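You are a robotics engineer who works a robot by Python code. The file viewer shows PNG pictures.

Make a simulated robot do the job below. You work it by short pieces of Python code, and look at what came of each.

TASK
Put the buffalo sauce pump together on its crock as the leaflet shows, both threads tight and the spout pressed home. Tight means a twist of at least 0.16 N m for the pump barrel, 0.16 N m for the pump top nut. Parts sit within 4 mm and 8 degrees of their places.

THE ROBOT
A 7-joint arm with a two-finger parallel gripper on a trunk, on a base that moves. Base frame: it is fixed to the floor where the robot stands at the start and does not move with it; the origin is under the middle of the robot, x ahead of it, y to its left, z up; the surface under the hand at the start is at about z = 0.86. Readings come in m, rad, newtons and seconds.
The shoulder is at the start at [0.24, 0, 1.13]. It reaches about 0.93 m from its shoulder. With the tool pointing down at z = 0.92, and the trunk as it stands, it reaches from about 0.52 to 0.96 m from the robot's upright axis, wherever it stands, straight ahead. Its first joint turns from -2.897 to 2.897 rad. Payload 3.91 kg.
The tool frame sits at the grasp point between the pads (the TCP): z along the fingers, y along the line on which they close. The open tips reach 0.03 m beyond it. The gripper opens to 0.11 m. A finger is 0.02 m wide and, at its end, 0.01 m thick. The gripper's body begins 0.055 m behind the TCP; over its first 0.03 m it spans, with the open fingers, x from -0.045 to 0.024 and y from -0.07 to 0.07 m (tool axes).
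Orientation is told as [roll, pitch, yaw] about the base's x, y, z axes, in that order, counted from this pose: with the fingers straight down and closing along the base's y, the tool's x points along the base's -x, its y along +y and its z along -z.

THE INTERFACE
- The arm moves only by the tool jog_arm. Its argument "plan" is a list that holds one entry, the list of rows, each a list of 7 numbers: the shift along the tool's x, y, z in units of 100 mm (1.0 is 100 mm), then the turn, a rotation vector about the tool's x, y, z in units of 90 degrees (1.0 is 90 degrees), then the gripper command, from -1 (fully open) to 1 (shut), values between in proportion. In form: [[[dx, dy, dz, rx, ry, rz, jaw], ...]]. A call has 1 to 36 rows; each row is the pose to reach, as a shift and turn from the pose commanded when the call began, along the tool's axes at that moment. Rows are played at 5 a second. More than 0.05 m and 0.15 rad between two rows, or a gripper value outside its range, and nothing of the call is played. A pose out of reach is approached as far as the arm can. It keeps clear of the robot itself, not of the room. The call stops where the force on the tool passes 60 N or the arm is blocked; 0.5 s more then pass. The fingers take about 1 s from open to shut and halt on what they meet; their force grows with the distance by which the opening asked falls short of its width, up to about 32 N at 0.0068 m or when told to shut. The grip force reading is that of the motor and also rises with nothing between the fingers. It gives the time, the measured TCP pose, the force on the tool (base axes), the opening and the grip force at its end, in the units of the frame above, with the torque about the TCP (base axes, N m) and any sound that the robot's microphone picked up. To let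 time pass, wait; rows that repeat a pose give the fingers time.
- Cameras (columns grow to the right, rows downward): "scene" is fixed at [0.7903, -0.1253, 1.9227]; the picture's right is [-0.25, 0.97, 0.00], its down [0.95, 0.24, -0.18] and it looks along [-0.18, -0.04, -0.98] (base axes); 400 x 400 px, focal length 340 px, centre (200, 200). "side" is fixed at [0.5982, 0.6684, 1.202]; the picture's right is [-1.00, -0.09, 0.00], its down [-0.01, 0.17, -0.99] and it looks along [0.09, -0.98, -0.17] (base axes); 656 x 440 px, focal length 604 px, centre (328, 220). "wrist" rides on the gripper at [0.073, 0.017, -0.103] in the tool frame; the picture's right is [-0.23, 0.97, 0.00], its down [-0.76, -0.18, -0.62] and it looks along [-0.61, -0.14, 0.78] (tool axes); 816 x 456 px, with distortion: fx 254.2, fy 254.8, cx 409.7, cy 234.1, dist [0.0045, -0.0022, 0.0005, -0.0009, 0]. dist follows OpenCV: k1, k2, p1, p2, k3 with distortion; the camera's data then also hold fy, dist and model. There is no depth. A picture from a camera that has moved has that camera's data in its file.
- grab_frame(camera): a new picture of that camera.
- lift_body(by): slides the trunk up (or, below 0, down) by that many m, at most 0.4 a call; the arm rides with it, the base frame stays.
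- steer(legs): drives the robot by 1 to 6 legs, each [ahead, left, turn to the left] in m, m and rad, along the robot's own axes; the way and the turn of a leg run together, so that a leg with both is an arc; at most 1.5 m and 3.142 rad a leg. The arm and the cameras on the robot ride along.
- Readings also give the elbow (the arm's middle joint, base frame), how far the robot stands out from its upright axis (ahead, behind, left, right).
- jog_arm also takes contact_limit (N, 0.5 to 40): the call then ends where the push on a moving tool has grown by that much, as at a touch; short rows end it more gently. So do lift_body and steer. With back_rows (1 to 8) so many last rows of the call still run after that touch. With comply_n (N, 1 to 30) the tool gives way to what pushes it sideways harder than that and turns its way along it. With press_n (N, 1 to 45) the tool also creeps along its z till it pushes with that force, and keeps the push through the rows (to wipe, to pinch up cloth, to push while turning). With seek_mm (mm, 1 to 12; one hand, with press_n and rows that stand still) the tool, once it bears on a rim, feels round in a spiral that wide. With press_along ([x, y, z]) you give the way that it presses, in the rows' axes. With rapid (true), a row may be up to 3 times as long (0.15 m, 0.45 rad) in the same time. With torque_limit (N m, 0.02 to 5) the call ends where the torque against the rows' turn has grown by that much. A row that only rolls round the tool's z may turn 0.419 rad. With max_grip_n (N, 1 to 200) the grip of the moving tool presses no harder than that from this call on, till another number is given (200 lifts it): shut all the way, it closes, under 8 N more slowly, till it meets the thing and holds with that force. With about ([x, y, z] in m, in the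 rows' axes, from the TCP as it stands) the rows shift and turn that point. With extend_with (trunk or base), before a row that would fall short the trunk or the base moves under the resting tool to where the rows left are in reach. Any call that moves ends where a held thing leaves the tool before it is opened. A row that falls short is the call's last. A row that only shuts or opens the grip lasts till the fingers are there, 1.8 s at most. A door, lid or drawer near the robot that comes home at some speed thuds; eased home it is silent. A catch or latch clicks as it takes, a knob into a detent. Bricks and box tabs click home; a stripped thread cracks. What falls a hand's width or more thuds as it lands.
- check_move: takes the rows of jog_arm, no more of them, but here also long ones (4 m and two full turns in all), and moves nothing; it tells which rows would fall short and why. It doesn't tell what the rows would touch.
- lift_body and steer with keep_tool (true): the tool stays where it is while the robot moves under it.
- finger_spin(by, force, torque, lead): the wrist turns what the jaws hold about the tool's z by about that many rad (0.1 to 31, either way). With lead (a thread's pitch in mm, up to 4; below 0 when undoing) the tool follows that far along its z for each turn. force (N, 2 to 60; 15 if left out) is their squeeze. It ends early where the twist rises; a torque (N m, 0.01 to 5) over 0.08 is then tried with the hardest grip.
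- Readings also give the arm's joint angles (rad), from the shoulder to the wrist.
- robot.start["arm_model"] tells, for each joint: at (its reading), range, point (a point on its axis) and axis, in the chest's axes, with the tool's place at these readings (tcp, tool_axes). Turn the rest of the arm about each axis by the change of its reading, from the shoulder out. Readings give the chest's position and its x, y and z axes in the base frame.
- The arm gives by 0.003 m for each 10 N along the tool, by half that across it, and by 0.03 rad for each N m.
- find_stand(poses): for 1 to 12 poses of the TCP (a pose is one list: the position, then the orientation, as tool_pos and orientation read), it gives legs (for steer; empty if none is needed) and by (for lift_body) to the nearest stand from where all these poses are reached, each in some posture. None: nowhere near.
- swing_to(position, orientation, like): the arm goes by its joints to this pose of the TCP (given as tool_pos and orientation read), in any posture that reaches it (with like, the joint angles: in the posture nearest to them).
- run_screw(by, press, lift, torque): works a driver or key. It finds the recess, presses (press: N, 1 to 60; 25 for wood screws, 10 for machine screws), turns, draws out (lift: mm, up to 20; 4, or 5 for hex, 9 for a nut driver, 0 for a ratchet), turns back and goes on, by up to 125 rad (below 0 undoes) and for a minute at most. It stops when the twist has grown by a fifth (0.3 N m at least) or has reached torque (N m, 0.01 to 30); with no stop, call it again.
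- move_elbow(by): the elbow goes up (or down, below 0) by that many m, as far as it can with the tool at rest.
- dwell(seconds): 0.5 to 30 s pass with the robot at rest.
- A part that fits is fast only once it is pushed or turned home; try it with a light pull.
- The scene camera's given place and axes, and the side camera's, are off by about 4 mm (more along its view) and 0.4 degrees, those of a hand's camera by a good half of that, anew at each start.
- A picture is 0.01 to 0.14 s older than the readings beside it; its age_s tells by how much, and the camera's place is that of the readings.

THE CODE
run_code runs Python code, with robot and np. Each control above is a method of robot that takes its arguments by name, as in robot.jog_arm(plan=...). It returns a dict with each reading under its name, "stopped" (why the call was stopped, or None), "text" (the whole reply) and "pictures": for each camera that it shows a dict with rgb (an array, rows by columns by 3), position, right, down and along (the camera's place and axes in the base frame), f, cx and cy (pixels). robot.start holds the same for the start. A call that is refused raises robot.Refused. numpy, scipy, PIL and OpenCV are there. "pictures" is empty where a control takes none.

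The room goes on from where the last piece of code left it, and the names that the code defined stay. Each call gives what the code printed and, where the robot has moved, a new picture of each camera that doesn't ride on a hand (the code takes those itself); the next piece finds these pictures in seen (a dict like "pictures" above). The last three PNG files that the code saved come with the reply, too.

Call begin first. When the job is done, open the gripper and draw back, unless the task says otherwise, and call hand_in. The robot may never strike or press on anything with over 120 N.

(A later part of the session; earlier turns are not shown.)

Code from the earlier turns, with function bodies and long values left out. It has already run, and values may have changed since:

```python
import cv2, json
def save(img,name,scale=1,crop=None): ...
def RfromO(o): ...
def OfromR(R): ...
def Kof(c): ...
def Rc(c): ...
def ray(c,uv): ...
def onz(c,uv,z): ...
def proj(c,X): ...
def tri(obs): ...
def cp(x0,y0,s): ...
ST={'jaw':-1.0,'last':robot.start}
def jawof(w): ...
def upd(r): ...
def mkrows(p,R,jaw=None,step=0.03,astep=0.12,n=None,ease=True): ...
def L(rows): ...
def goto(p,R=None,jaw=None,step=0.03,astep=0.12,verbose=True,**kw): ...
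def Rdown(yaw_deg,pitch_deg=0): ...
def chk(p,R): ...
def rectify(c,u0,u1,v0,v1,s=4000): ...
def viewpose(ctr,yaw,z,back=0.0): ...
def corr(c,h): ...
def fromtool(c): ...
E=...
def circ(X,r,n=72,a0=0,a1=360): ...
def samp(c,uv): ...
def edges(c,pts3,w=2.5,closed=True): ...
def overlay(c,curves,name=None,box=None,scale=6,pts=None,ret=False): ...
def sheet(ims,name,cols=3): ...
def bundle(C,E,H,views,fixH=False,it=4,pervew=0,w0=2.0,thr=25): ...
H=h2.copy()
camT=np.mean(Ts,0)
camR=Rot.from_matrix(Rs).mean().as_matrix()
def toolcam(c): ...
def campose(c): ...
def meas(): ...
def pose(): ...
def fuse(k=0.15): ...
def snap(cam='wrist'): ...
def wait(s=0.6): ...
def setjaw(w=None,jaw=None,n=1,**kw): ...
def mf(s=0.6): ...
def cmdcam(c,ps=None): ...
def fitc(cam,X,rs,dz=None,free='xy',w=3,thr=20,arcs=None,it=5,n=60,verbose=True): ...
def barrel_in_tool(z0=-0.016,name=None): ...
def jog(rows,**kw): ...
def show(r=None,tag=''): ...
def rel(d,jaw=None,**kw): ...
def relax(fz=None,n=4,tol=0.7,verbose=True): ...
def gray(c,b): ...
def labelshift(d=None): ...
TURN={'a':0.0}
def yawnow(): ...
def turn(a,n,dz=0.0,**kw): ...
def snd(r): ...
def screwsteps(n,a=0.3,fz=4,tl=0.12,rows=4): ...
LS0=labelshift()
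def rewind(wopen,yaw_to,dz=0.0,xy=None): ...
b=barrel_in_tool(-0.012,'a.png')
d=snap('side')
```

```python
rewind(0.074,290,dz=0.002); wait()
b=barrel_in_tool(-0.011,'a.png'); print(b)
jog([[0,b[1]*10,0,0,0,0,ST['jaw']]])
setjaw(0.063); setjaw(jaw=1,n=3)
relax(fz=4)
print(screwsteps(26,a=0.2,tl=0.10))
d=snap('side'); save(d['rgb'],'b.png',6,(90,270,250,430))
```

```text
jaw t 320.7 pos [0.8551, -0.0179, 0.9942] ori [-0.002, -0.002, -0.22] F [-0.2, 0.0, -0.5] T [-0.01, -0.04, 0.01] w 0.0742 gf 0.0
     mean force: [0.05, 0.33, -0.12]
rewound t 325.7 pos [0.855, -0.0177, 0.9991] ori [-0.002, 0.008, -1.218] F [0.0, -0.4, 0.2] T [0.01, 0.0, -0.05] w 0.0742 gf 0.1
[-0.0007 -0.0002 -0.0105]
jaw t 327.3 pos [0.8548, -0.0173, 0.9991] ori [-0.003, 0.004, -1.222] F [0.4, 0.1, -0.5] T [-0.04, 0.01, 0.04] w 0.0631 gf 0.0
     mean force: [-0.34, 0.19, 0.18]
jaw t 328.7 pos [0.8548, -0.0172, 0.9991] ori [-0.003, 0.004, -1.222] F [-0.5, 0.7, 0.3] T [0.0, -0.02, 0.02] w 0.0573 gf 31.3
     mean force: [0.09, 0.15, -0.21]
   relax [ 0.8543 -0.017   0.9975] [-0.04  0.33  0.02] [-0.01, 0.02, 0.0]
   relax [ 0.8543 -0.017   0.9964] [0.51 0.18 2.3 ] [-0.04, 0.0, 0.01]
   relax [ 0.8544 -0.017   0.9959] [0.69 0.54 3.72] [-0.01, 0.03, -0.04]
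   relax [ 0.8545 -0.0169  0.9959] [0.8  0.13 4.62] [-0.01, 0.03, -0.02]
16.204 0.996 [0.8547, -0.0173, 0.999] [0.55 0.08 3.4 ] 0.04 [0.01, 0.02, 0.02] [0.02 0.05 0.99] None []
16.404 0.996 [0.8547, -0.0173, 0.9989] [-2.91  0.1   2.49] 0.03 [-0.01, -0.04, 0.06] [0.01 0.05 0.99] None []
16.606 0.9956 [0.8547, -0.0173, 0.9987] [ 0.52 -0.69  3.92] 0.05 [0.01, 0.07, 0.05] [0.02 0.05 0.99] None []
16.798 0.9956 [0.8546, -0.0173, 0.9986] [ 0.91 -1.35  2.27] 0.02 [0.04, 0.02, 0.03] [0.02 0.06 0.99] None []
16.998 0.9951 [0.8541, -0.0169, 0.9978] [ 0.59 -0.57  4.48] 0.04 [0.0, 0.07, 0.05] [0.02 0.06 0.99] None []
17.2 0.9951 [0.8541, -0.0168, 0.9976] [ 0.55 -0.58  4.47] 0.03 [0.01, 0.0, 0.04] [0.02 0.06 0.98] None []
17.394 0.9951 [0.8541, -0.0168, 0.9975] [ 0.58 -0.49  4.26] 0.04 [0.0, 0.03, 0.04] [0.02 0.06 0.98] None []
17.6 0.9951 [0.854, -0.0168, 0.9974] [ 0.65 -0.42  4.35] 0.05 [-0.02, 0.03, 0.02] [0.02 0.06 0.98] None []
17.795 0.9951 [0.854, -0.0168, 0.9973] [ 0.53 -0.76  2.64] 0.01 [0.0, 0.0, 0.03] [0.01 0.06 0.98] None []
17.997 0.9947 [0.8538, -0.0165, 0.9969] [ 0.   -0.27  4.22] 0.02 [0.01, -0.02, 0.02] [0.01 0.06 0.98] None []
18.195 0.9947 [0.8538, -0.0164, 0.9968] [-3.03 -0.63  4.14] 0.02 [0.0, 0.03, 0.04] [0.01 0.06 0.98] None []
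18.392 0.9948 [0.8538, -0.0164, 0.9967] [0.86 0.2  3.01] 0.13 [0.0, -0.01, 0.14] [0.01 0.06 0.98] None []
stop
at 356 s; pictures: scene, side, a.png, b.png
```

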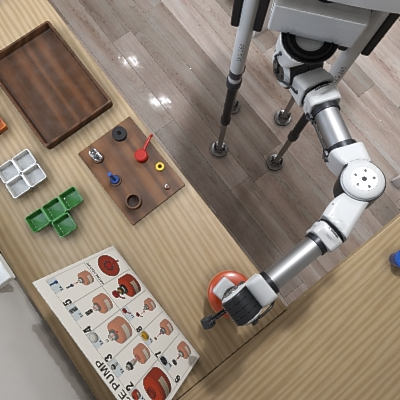

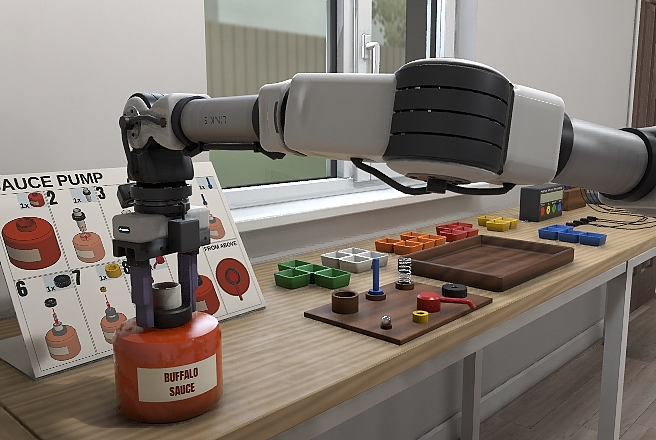

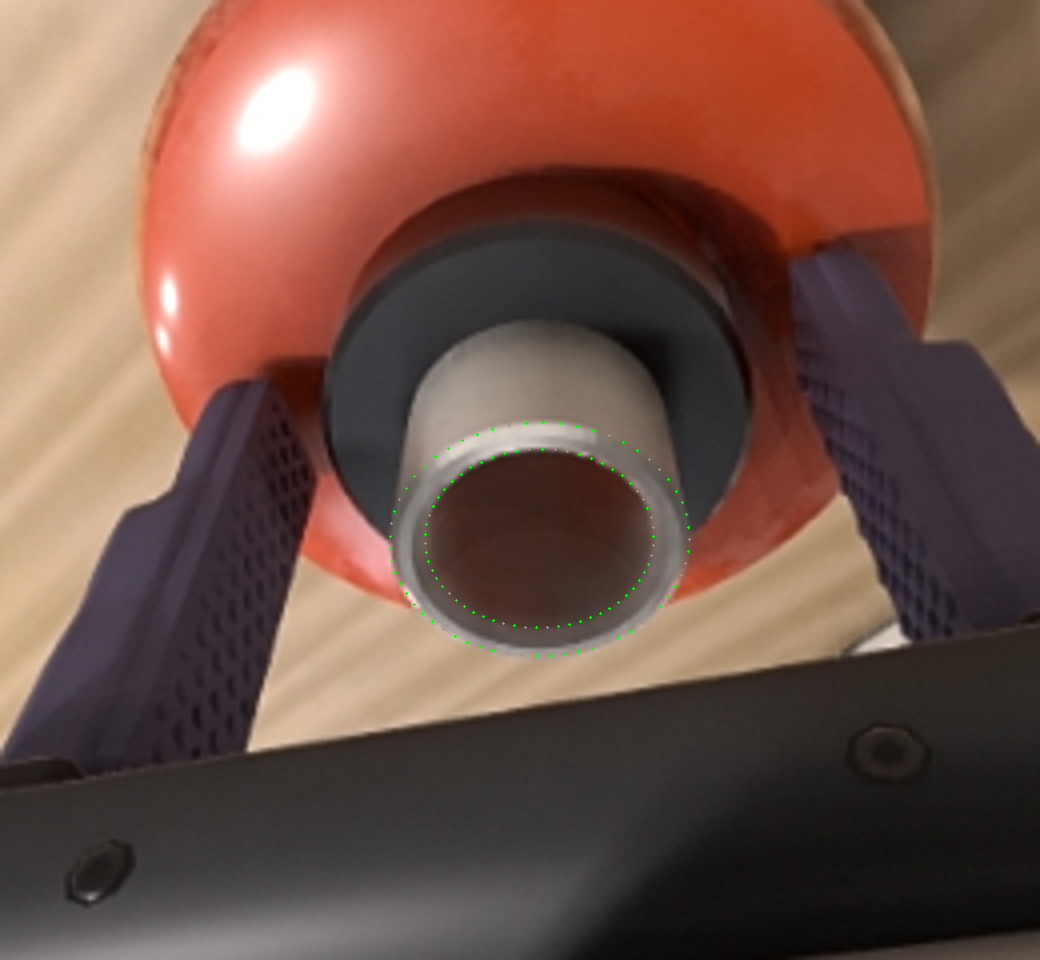

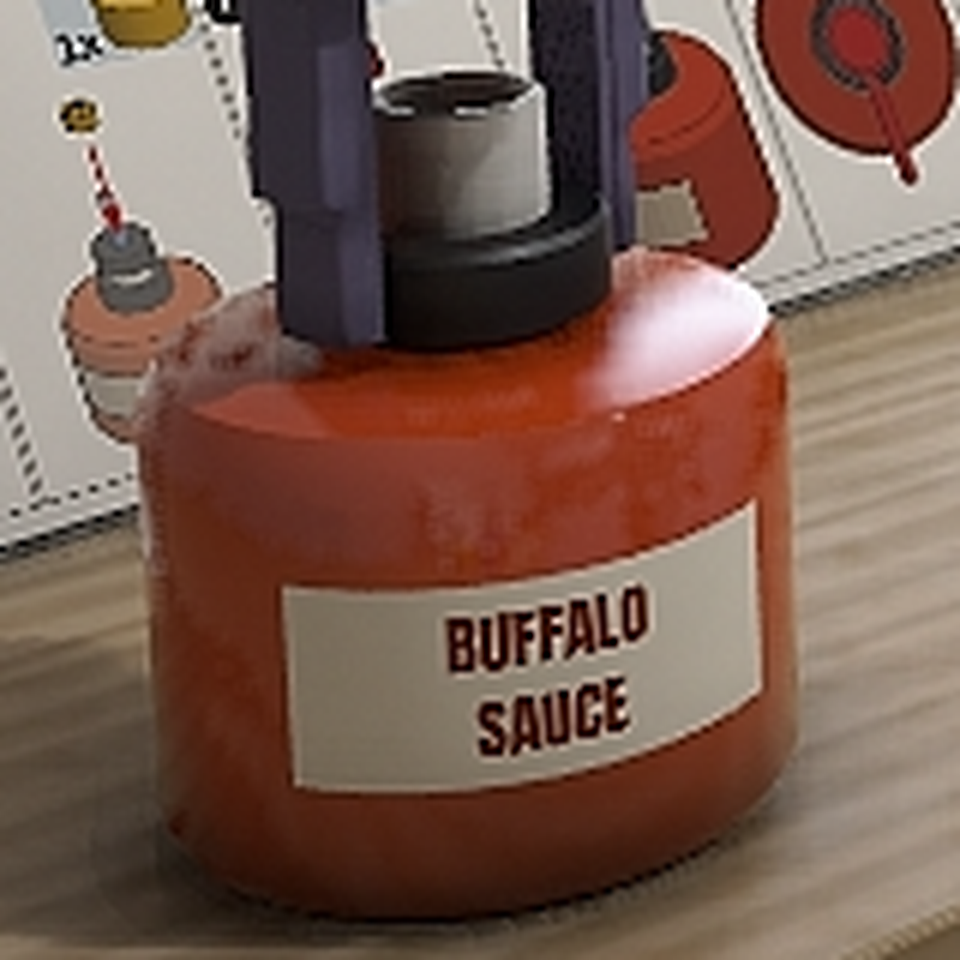

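```python
def mt(n=5):
    T=[];F=[]
    for i in range(n):
        r=wait(0.5); T.append(r['torque'][2]); F.append(r['mean force'])
    return round(float(np.mean(T)),3),np.mean(F,0)
print(mt())
def tighten(target=0.25,a=0.025,n=16):
    for i in range(n):
        r=turn(a,1); t,f=mt(4); ls=labelshift()
        print(round(TURN['a'],3),r['torque'][2],t,f,ls,r['stopped'],snd(r))
        if t>=target or abs(ls[0]-LS0[0])>1.5 or r['stopped']: break
tighten()
```

```text
(0.11, array([ 0.766, -0.534,  2.98 ]))
18.411 0.18 0.13 [ 1.125  -0.0925  4.6925] [0.   0.06 0.98] None []
18.432 0.15 0.14 [ 0.8575 -0.185   4.8475] [-0.    0.07  0.98] None []
18.461 0.17 0.17 [ 0.825  -0.255   4.6525] [-0.01  0.07  0.98] None []
18.48 0.19 0.182 [ 0.91  -0.19   4.715] [-0.01  0.07  0.97] None []
18.507 0.23 0.198 [3.63   0.015  2.8375] [-0.01  0.07  0.97] None []
18.528 0.22 0.215 [ 3.555 -0.025  2.645] [-0.01  0.07  0.97] None []
18.554 0.27 0.225 [3.3175 0.25   2.8275] [-0.02  0.07  0.97] None []
18.57 0.2 0.245 [ 0.5    -0.1375  2.56  ] [-0.03  0.07  0.97] None []
18.595 0.25 0.253 [0.36   0.04   4.5125] [-0.04  0.08  0.96] None []
at 382 s; pictures: scene, side
```

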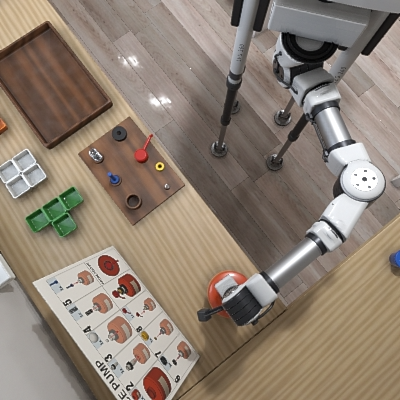

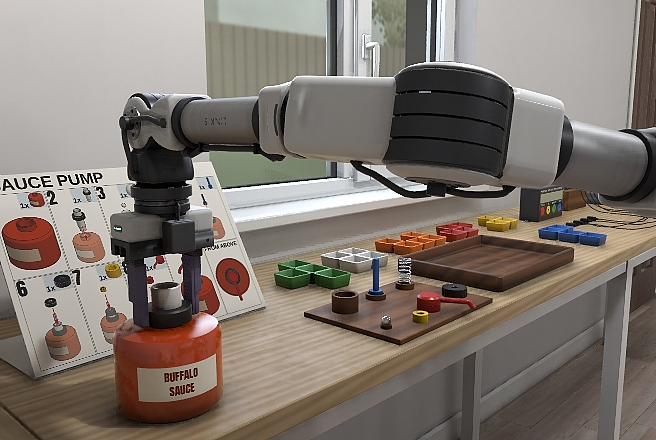

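```python
setjaw(0.075,n=3); print(mf())
goto(pose()[0]+[0,0,0.06],step=0.01)
goto([0.8545,-0.0173,1.052],Rdown(110)); wait(); 
print(pose()[0],meas()[0]); 
c=snap(); cam=cmdcam(c); print(campose(c)[0],OfromR(campose(c)[1]))
Y,r_,cu=fitc(cam,[0.8545,-0.0173,1.007],[0.0175,0.0135],dz=[0,-0.001],free='xyz',w=4)
overlay(cam,cu,'a.png',box=[300,40,520,260],scale=4.5)
d=snap('side'); save(d['rgb'],'b.png',6,(90,240,250,400))
BT=Y.copy()
```

```text
jaw t 383.3 pos [0.8536, -0.0164, 0.9966] ori [-0.004, 0.0, 2.444] F [0.0, -0.3, -0.3] T [-0.01, -0.01, -0.01] w 0.0754 gf 0.0
     mean force: [0.23, -0.19, 0.19]
[-0.18  0.01 -0.1 ]
goto t 385.6 pos [0.8537, -0.0183, 1.0552] ori [-0.006, 0.001, 2.435] F [-0.5, -0.2, 0.1] T [0.0, -0.02, 0.0] w 0.0754 gf 0.1
goto t 387.1 pos [0.8546, -0.0179, 1.0525] ori [-0.004, 0.002, 1.919] F [0.1, 1.0, 0.1] T [-0.01, 0.01, 0.0] w 0.0754 gf 0.1
[ 0.8545 -0.0173  1.052 ] [ 0.8545 -0.018   1.0522]
[ 0.8545 -0.0183  1.0521] [-0.0029  0.0011  1.9188]
fit [ 0.854  -0.0162  1.0076] [0.0175 0.0135] med 0.14 n 103
at 388 s; pictures: scene, side, a.png, b.png
```

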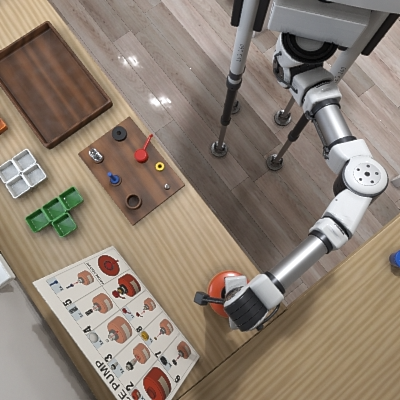

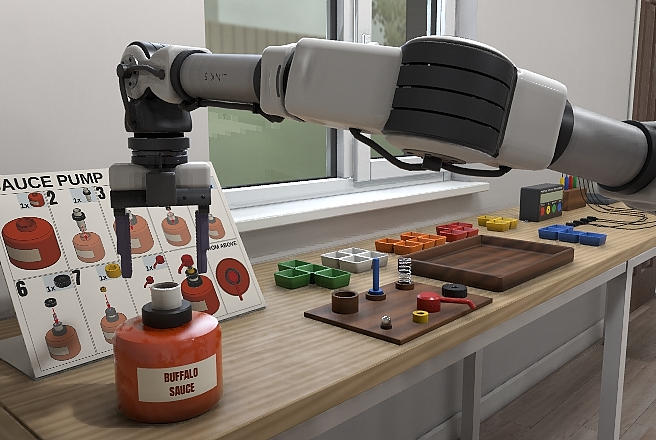

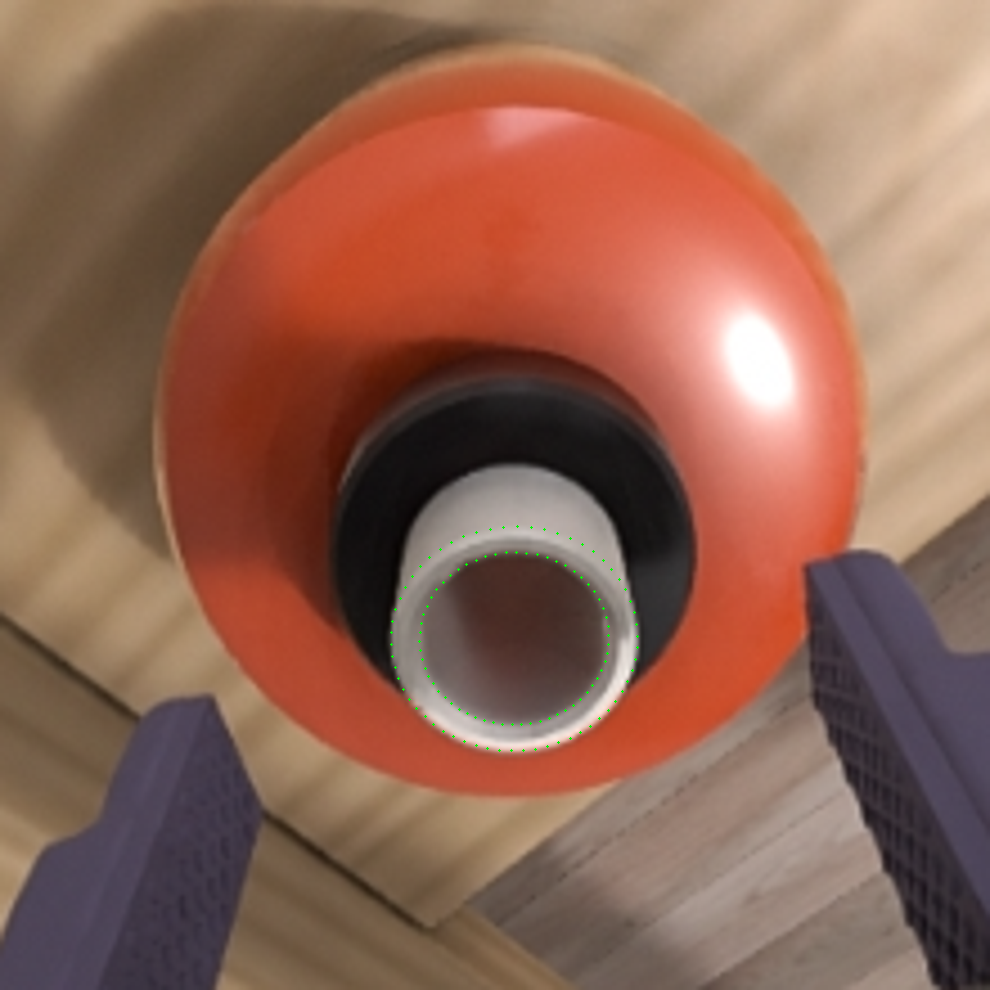

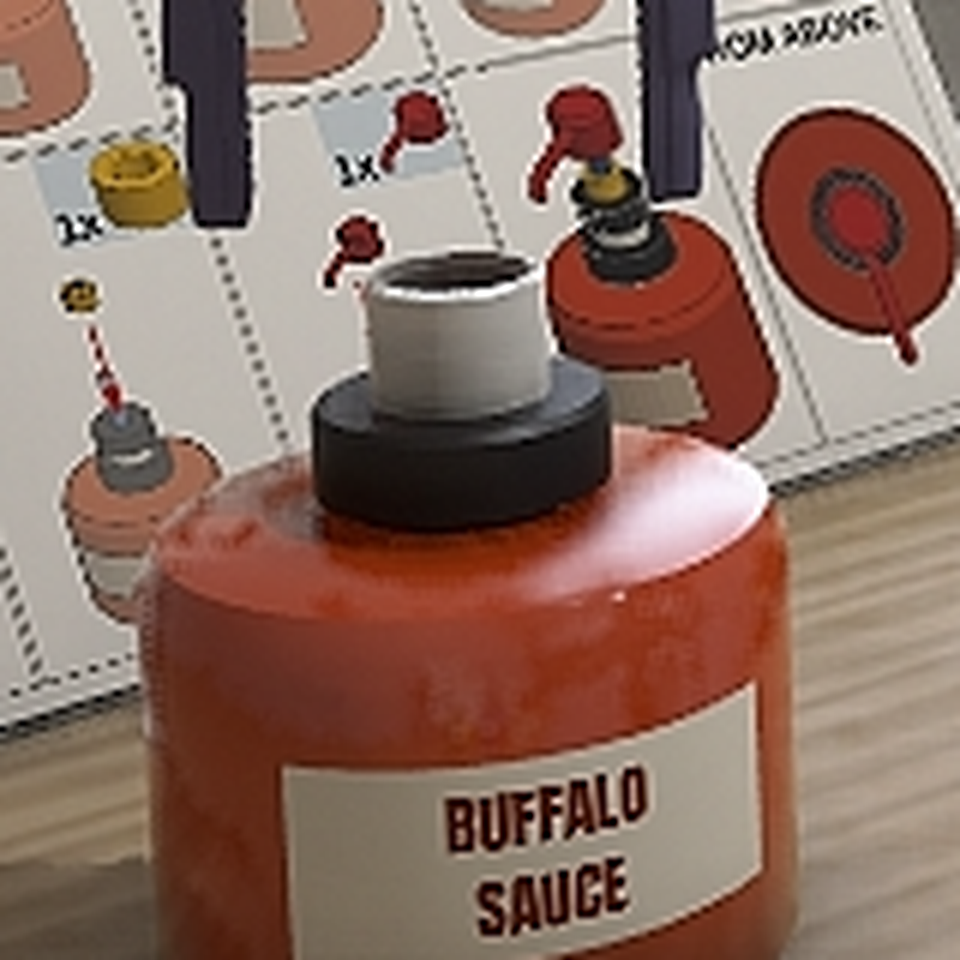

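```python
BT=np.array([0.8543,-0.0168,1.0075])
def lookdown(X,h,yaw=110,tilt=15):
    R=Rdown(yaw,tilt); tcam=corr({'position':camT,'right':camR[:,0],'down':camR[:,1],'along':camR[:,2]},H)['position']
    p=np.array(X)+[0,0,h]-R@tcam; return p,R
p,R=lookdown(BT,0.165); print(p,R[:,2])
goto([*BT[:2],1.09],verbose=False)
goto(p+[0,0,0.02],R,verbose=False);goto(p,R); wait()
cin0=snap(); cam=cmdcam(cin0); u=proj(cam,BT); print(u)
save(cin0['rgb'],'a.png',8,(int(u[0]-55),max(0,int(u[1]-55)),int(u[0]+55),int(u[1]+55)))
goto(p+[0,0,0.03],R,verbose=False)
goto([0.70,-0.18,1.10],Rdown(110),verbose=False)
goto([*E['ball'][:2],1.0],Rdown(110),jaw=jawof(0.04),verbose=False); fuse(0.7)
goto([*E['ball'][:2],0.935],Rdown(110)); wait(); fuse(0.4)
c=snap(); cam=cmdcam(c); print(pose()[0],campose(c)[0]); u=proj(cam,E['ball']); print(u)
save(c['rgb'],'b.png',10,(int(u[0]-50),max(0,int(u[1]-50)),int(u[0]+50),int(u[1]+50)))
d=snap('side'); save(d['rgb'],'c.png',10,(350,270,430,345))
```

```text
[0.8532 0.03   1.0539] [ 0.0885 -0.2432 -0.9659]
goto t 390.2 pos [0.8535, 0.0299, 1.0538] ori [-0.002, 0.264, 1.918] F [0.4, 0.7, 0.1] T [-0.01, -0.01, 0.02] w 0.0754 gf 0.0
[426.7794 121.2066]
goto t 396.6 pos [0.587, -0.2777, 0.9344] ori [0.002, -0.002, 1.919] F [-1.4, 0.2, 0.0] T [-0.02, -0.01, 0.06] w 0.0406 gf 0.0
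[ 0.5872 -0.2783  0.935 ] [ 0.5869 -0.2777  0.9342]
[413.4979 175.2094]
at 397 s; pictures: scene, side, a.png, b.png, c.png
```

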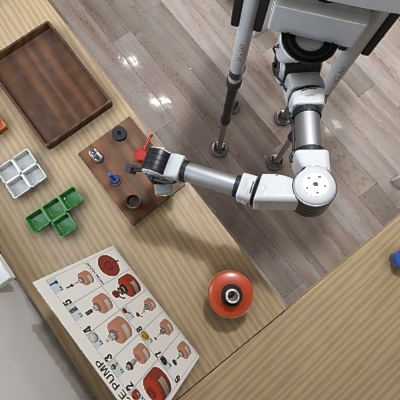

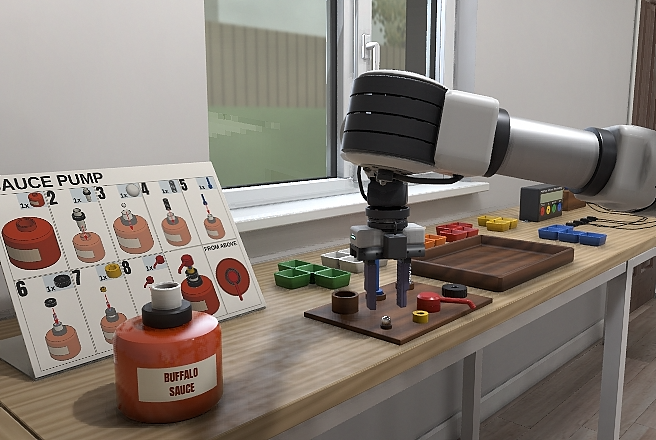

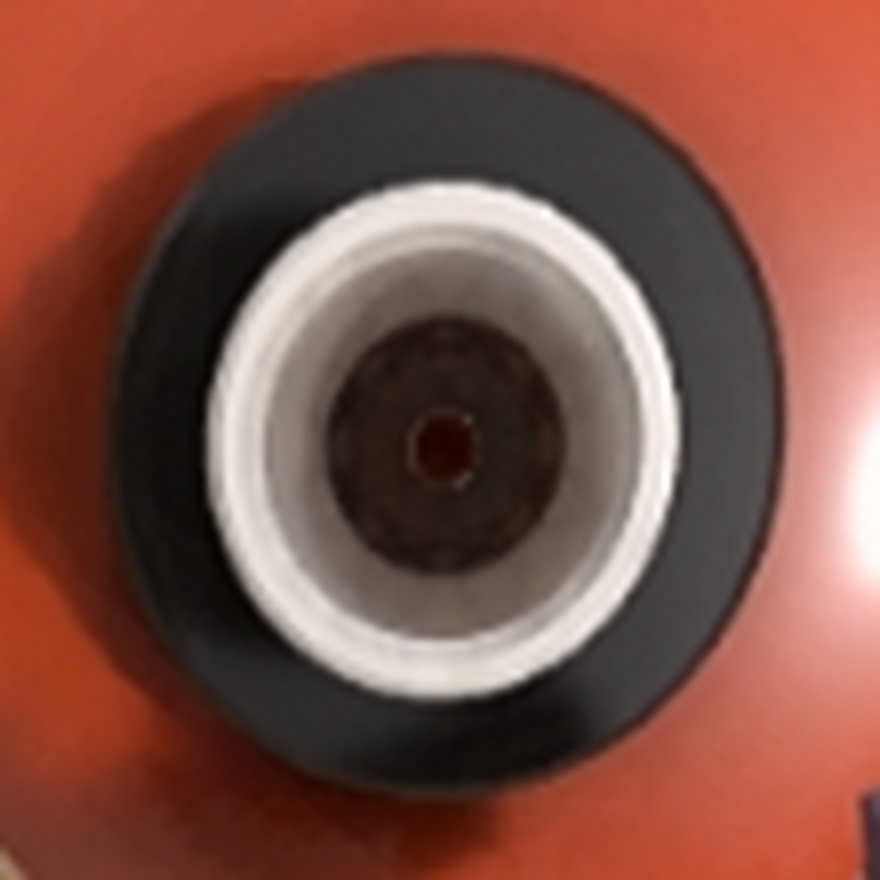

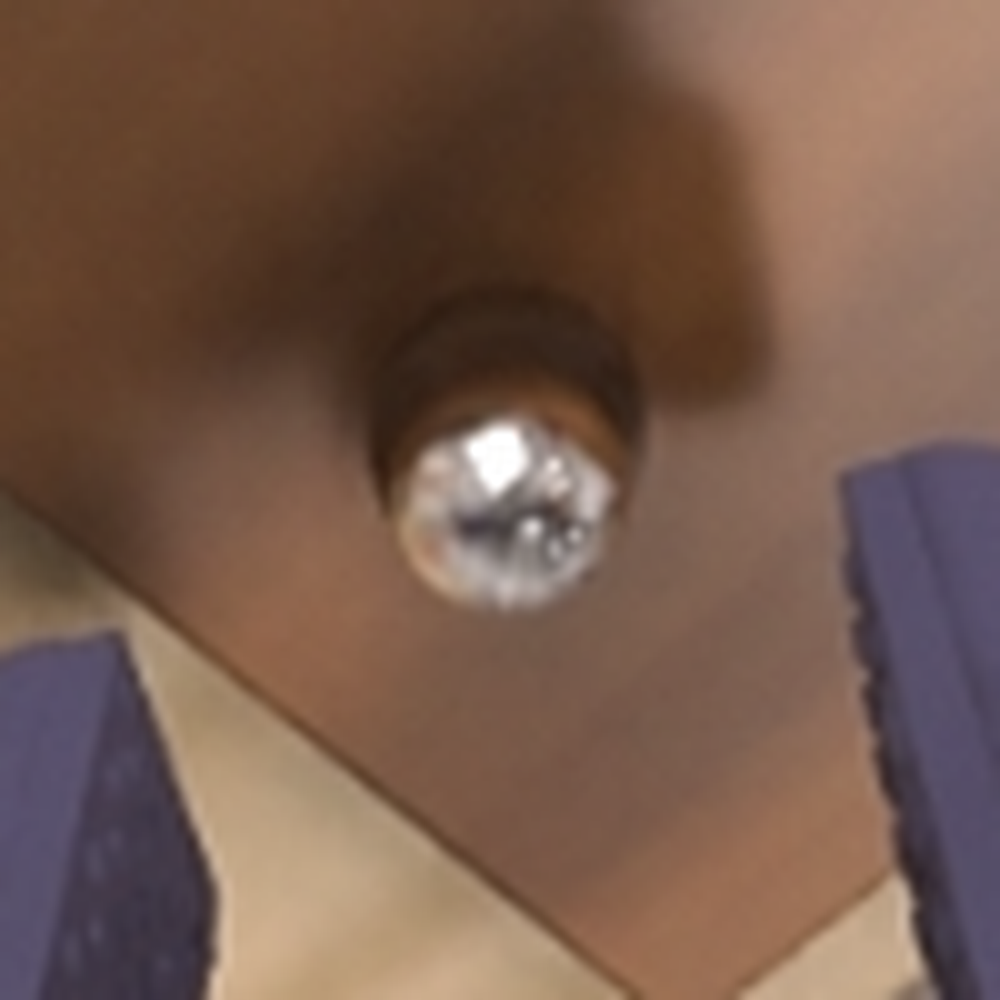

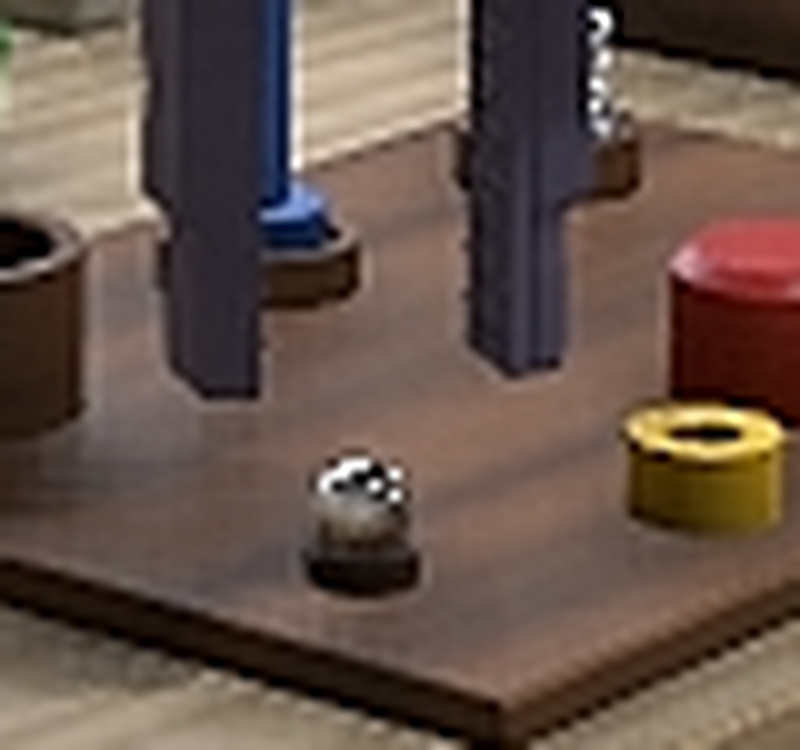

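```python
def sphere_outline(cam,X,r,n=48):
    v=np.array(X)-cam['position']; D=np.linalg.norm(v); v/=D; a=np.cross(v,[0,0,1.]); a/=np.linalg.norm(a); b=np.cross(v,a)
    t=np.linspace(0,2*np.pi,n,endpoint=False); return np.array(X)+r*(np.cos(t)[:,None]*a+np.sin(t)[:,None]*b)
Xb=onz(cam,(413.5,176.4),0.882); print(Xb)
goto([*Xb[:2],0.915],Rdown(110),jaw=jawof(0.03),step=0.004,contact_limit=3); wait()
c=snap(); cam=cmdcam(c); print(pose()[0],campose(c)[0]); u=proj(cam,Xb)
overlay(cam,[sphere_outline(cam,Xb,0.0078),circ([*Xb[:2],0.8757],0.0095,30),circ([*Xb[:2],0.8697],0.0095,30)],'a.png',box=[int(u[0]-45),int(u[1]-45),int(u[0]+45),int(u[1]+45)],scale=11)
d=snap('side'); save(d['rgb'],'c.png',12,(355,290,420,345))
```

```text
[ 0.5871 -0.278   0.882 ]
goto t 398.8 pos [0.5876, -0.2768, 0.9142] ori [0.001, -0.002, 1.919] F [-0.1, 0.6, -0.2] T [0.02, 0.02, 0.0] w 0.0305 gf 0.0
[ 0.5871 -0.278   0.915 ] [ 0.5884 -0.2762  0.9159]
at 399 s; pictures: scene, side, a.png, c.png
```

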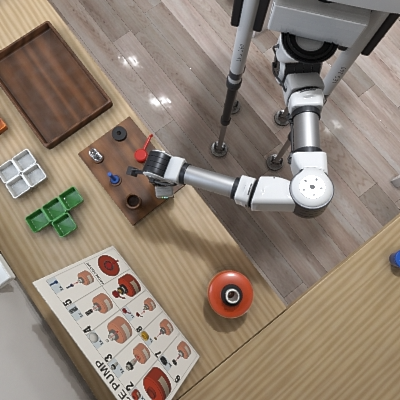

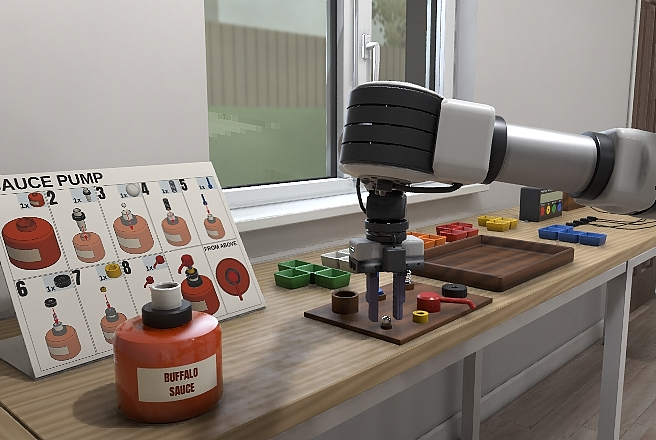

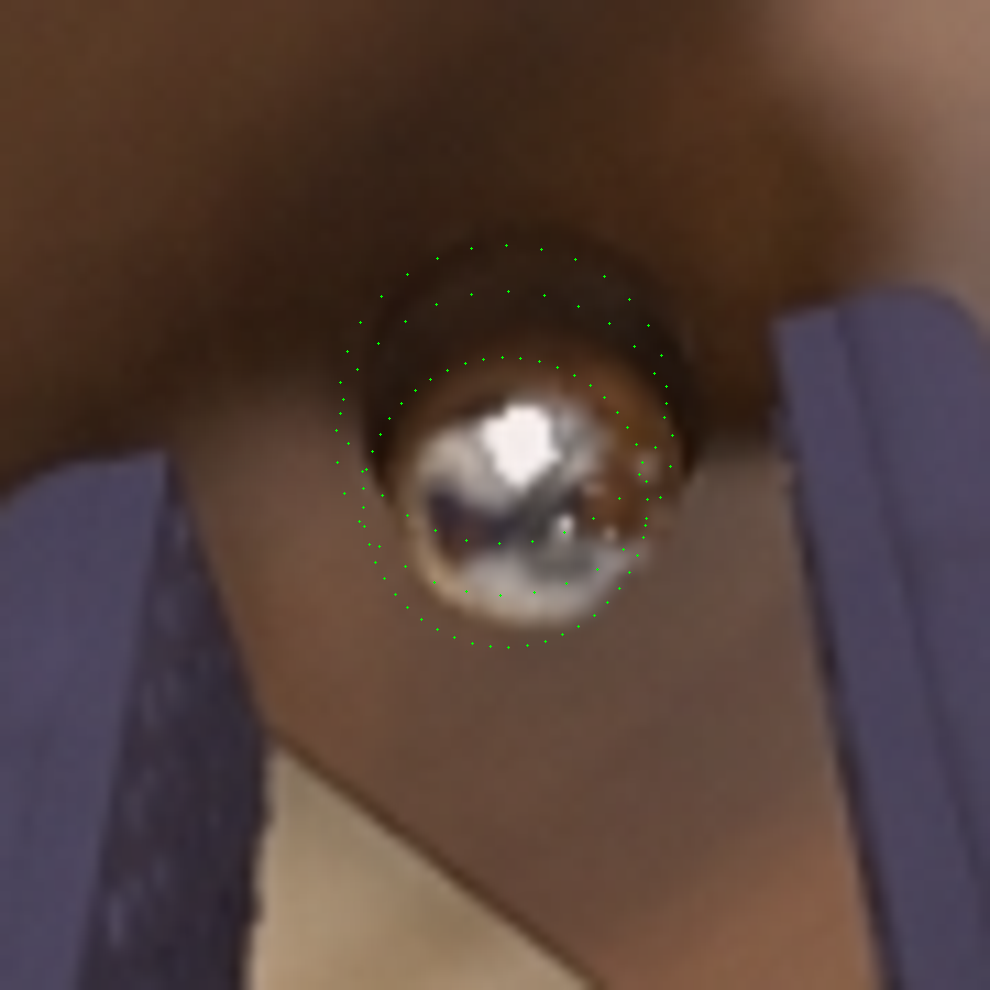

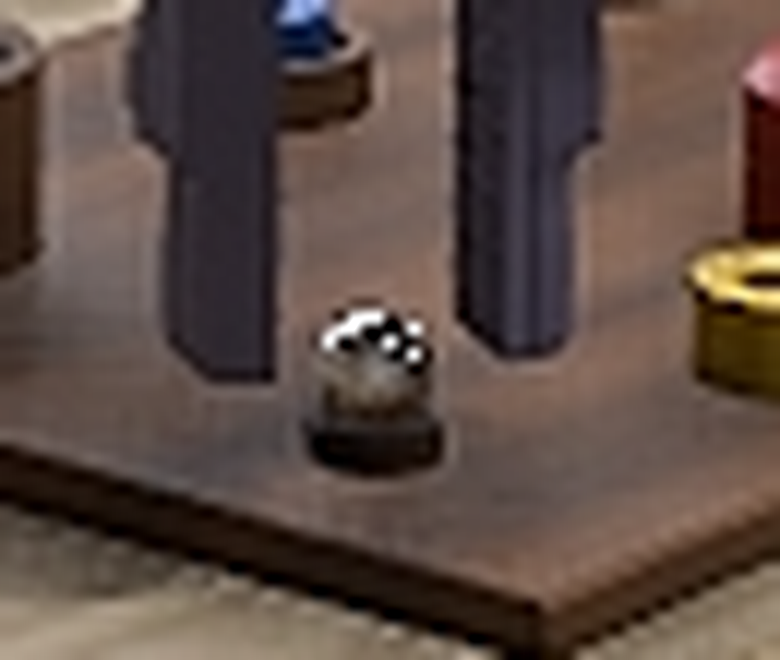

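```python
Xb=onz(cam,(int(u[0]-45)+531/11,int(u[1]-45)+489/11),0.882); print(Xb)
goto([*Xb[:2],0.9075],Rdown(110),step=0.002,contact_limit=3); wait()
c=snap(); cam=cmdcam(c); print(pose()[0],campose(c)[0]); u=proj(cam,Xb)
overlay(cam,[sphere_outline(cam,Xb,0.0075),circ([*Xb[:2],0.8697],0.0095,30)],'a.png',box=[int(u[0]-45),int(u[1]-45),int(u[0]+45),int(u[1]+45)],scale=11)
d=snap('side'); save(d['rgb'],'c.png',12,(355,290,420,345))
```

```text
[ 0.5859 -0.279   0.882 ]
goto t 400.5 pos [0.5866, -0.2773, 0.9084] ori [0.002, -0.002, 1.919] F [-0.3, -0.8, -0.7] T [0.02, -0.03, 0.02] w 0.0305 gf 0.1
[ 0.5859 -0.279   0.9075] [ 0.5868 -0.278   0.9092]
at 401 s; pictures: scene, side, a.png, c.png
```

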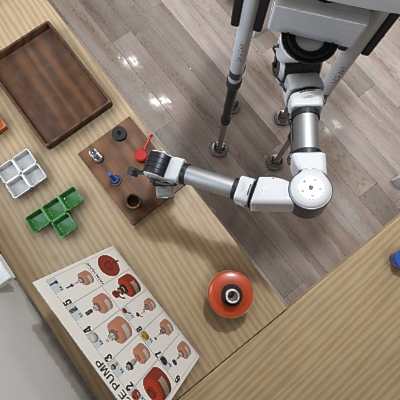

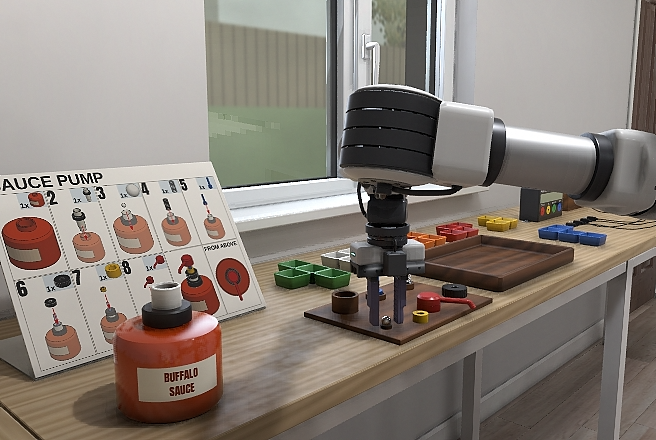

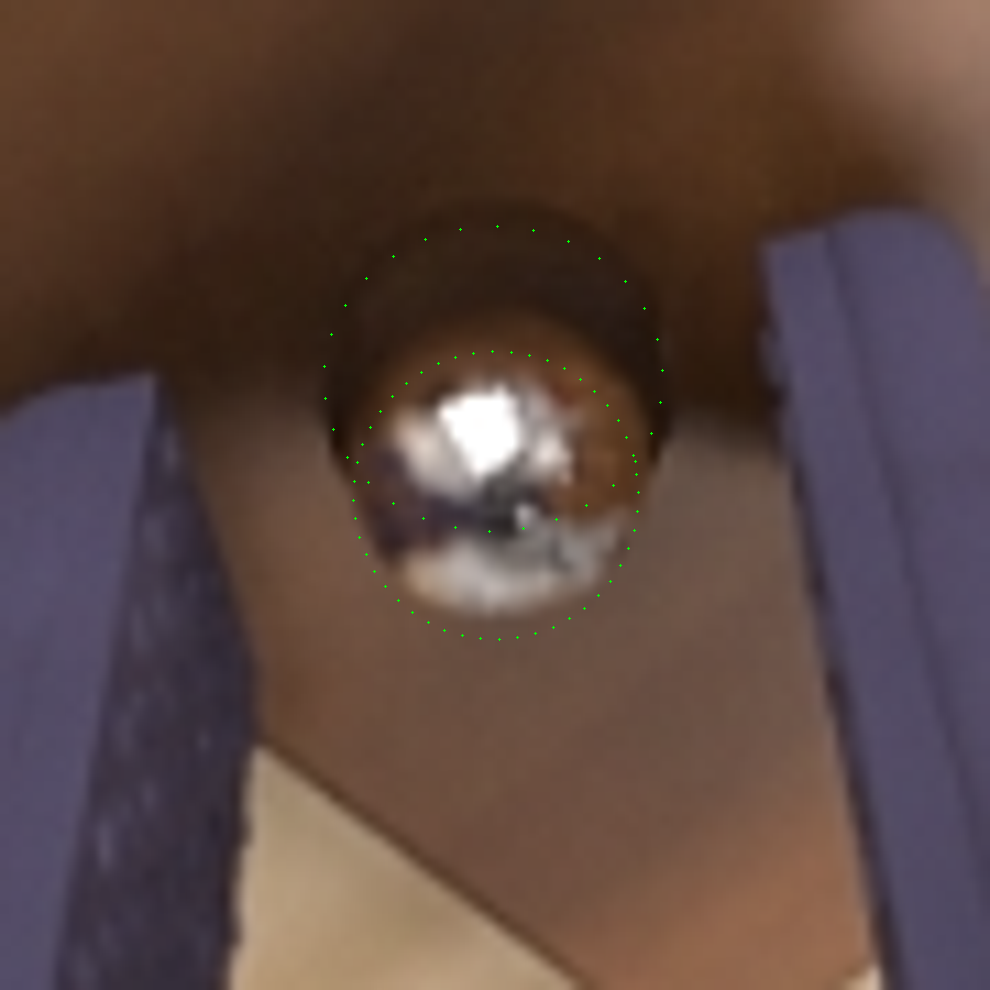

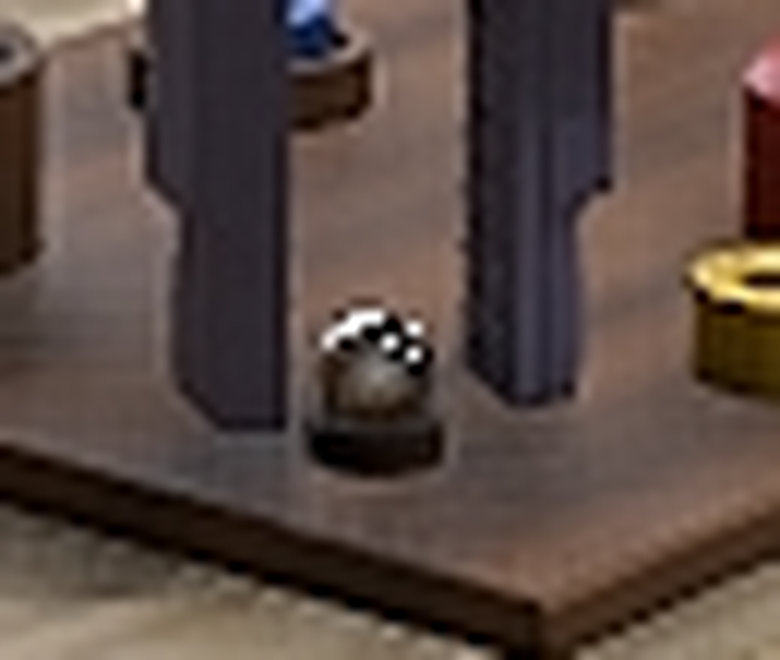

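```python
jog([[0.006,0,0,0,0,0,ST['jaw']]])
setjaw(0.020,n=2); setjaw(0.012,n=3); setjaw(jaw=1,n=2); print(mf())
jog([[0,0,-0.02,0,0,0,1],[0,0,-0.04,0,0,0,1]]); show(); print(mf())
c=snap(); u=proj(cmdcam(c),pose()[0]-[0,0,0.025]); save(c['rgb'],'a.png',10,(int(u[0]-45),int(u[1]-45),int(u[0]+45),int(u[1]+45)))
d=snap('side'); save(d['rgb'],'c.png',12,(355,290,420,345))
```

```text
jaw t 402.8 pos [0.5865, -0.2786, 0.9075] ori [0.002, -0.002, 1.919] F [0.2, 0.0, -1.0] T [0.01, 0.0, 0.0] w 0.0205 gf 0.1
     mean force: [-0.14, -0.02, -0.43]
jaw t 404.0 pos [0.5864, -0.2786, 0.9077] ori [0.002, -0.002, 1.919] F [0.9, 0.4, -0.2] T [-0.04, -0.04, 0.01] w 0.0148 gf 11.5
     mean force: [0.04, -0.15, 0.24]
jaw t 405.0 pos [0.5862, -0.2787, 0.9077] ori [-0.001, -0.001, 1.919] F [0.0, -0.4, 0.3] T [0.01, -0.06, 0.0] w 0.0138 gf 32.1
     mean force: [-0.07, -0.23, 0.12]
[-0.33  0.12  0.12]
 t 406.3 pos [0.5862, -0.2774, 0.9118] ori [-0.001, -0.001, 1.92] F [1.5, -0.6, 0.5] T [0.01, -0.01, 0.0] w 0.0138 gf 32.4
[-0.02 -0.31 -0.32]
at 407 s; pictures: scene, side, a.png, c.png
```

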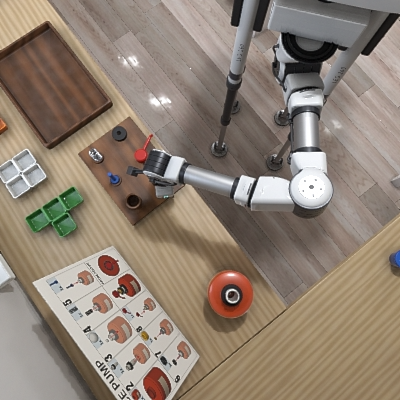

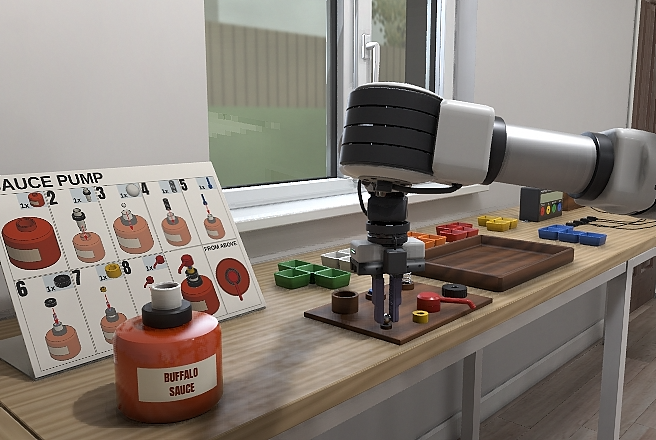

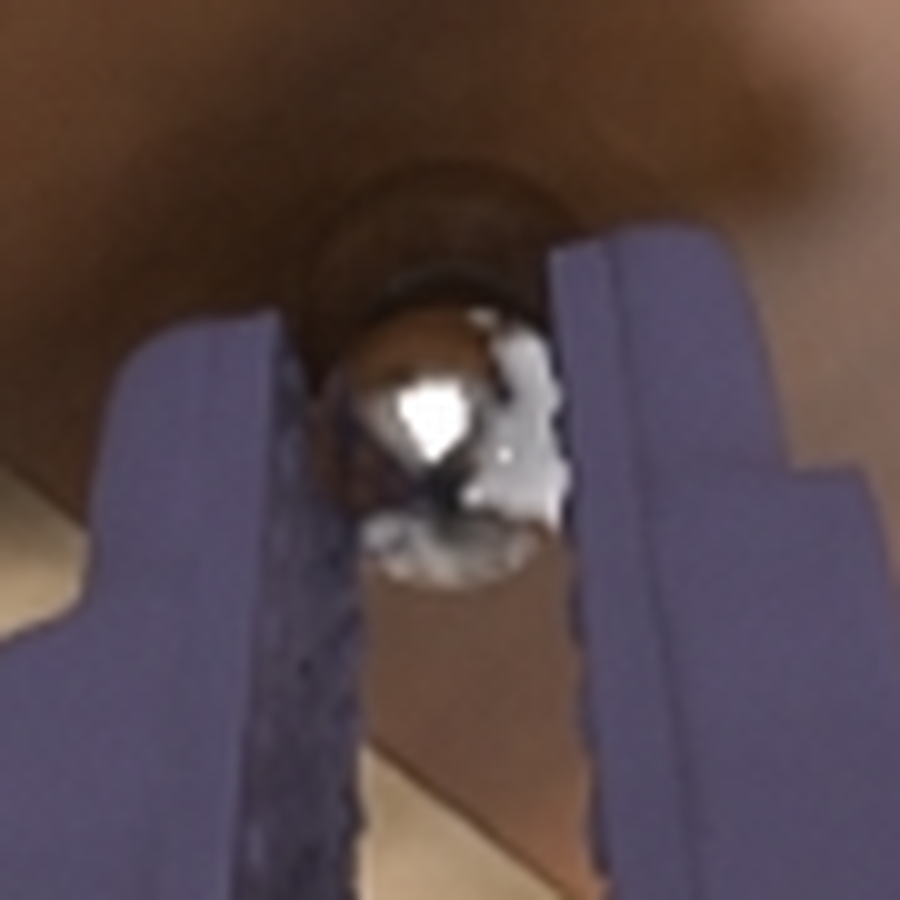

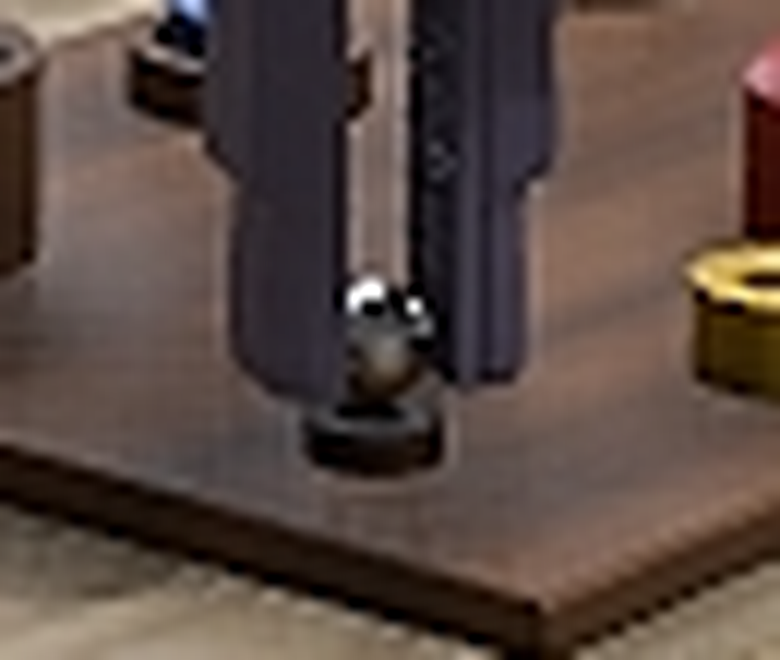

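```python
cb0=c; BX=(int(u[0]-45),int(u[1]-45),int(u[0]+45),int(u[1]+45))
ims=[]
p0=pose()[0].copy()
ok=True
for z in (0.92,0.935,0.96):
    r=goto([p0[0],p0[1],z],step=0.003)
    c=snap(); ims.append(cv2.resize(c['rgb'][BX[1]:BX[3],BX[0]:BX[2]],None,fx=5,fy=5,interpolation=cv2.INTER_CUBIC))
    if r['stopped'] or r['gripper_width']<0.012: ok=False;break
if ok:
    r=goto([0.68,-0.21,1.06],step=0.012)
    if not r['stopped']: r=goto([*BT[:2],1.06],step=0.012)
    wait(); fuse(0.7)
    if not r['stopped']: goto([*BT[:2],1.050],Rdown(110),step=0.004); wait()
    c=snap(); cam=cmdcam(c); ims.append(cv2.resize(c['rgb'][BX[1]:BX[3],BX[0]:BX[2]],None,fx=5,fy=5,interpolation=cv2.INTER_CUBIC))
    Y,r_,cu=fitc(cam,BT,[0.0175,0.0135],dz=[0,-0.001],free='xy',w=3,arcs=[(290-70,290+70)]*2)
    Y2,r2,cu2=fitc(cam,BT-[0,0,0.030],[0.029],free='xy',w=3,arcs=[(290-100,290+100)])
    print(pose()[0])
    overlay(cam,cu+cu2,'b.png',box=[340,90,490,240],scale=7)
sheet(ims,'a.png',4)
d=snap('side'); save(d['rgb'],'c.png',8,(120,240,210,340))
```

```text
goto t 407.8 pos [0.587, -0.2761, 0.9208] ori [-0.001, -0.001, 1.919] F [-0.6, 0.6, -1.4] T [0.0, 0.0, 0.04] w 0.0138 gf 31.5
goto t 409.1 pos [0.5869, -0.2778, 0.9351] ori [-0.001, -0.001, 1.92] F [0.8, 0.8, -0.2] T [0.02, -0.02, 0.01] w 0.0138 gf 31.9
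goto t 411.3 pos [0.587, -0.2779, 0.9607] ori [-0.001, -0.002, 1.919] F [-0.8, -0.2, 0.4] T [-0.04, -0.03, -0.01] w 0.0138 gf 31.5
goto t 414.3 pos [0.6798, -0.2098, 1.0606] ori [0.001, -0.001, 1.919] F [-0.4, -0.3, 0.5] T [0.0, -0.03, 0.04] w 0.0138 gf 31.9
goto t 419.2 pos [0.8553, -0.0159, 1.0602] ori [0.001, -0.001, 1.919] F [0.2, 0.0, 0.3] T [0.01, -0.01, -0.03] w 0.0138 gf 31.7
goto t 420.8 pos [0.8547, -0.0166, 1.0512] ori [-0.001, -0.001, 1.919] F [0.5, 0.1, 0.1] T [-0.01, -0.01, -0.01] w 0.0138 gf 32.2
fit [ 0.8546 -0.0177  1.0075] [0.0175 0.0135] med 0.48 n 105
fit [ 0.8543 -0.0168  0.9775] [0.029] med 0.37 n 46
[ 0.8543 -0.0168  1.05  ]
at 421 s; pictures: scene, side, b.png, a.png, c.png
```

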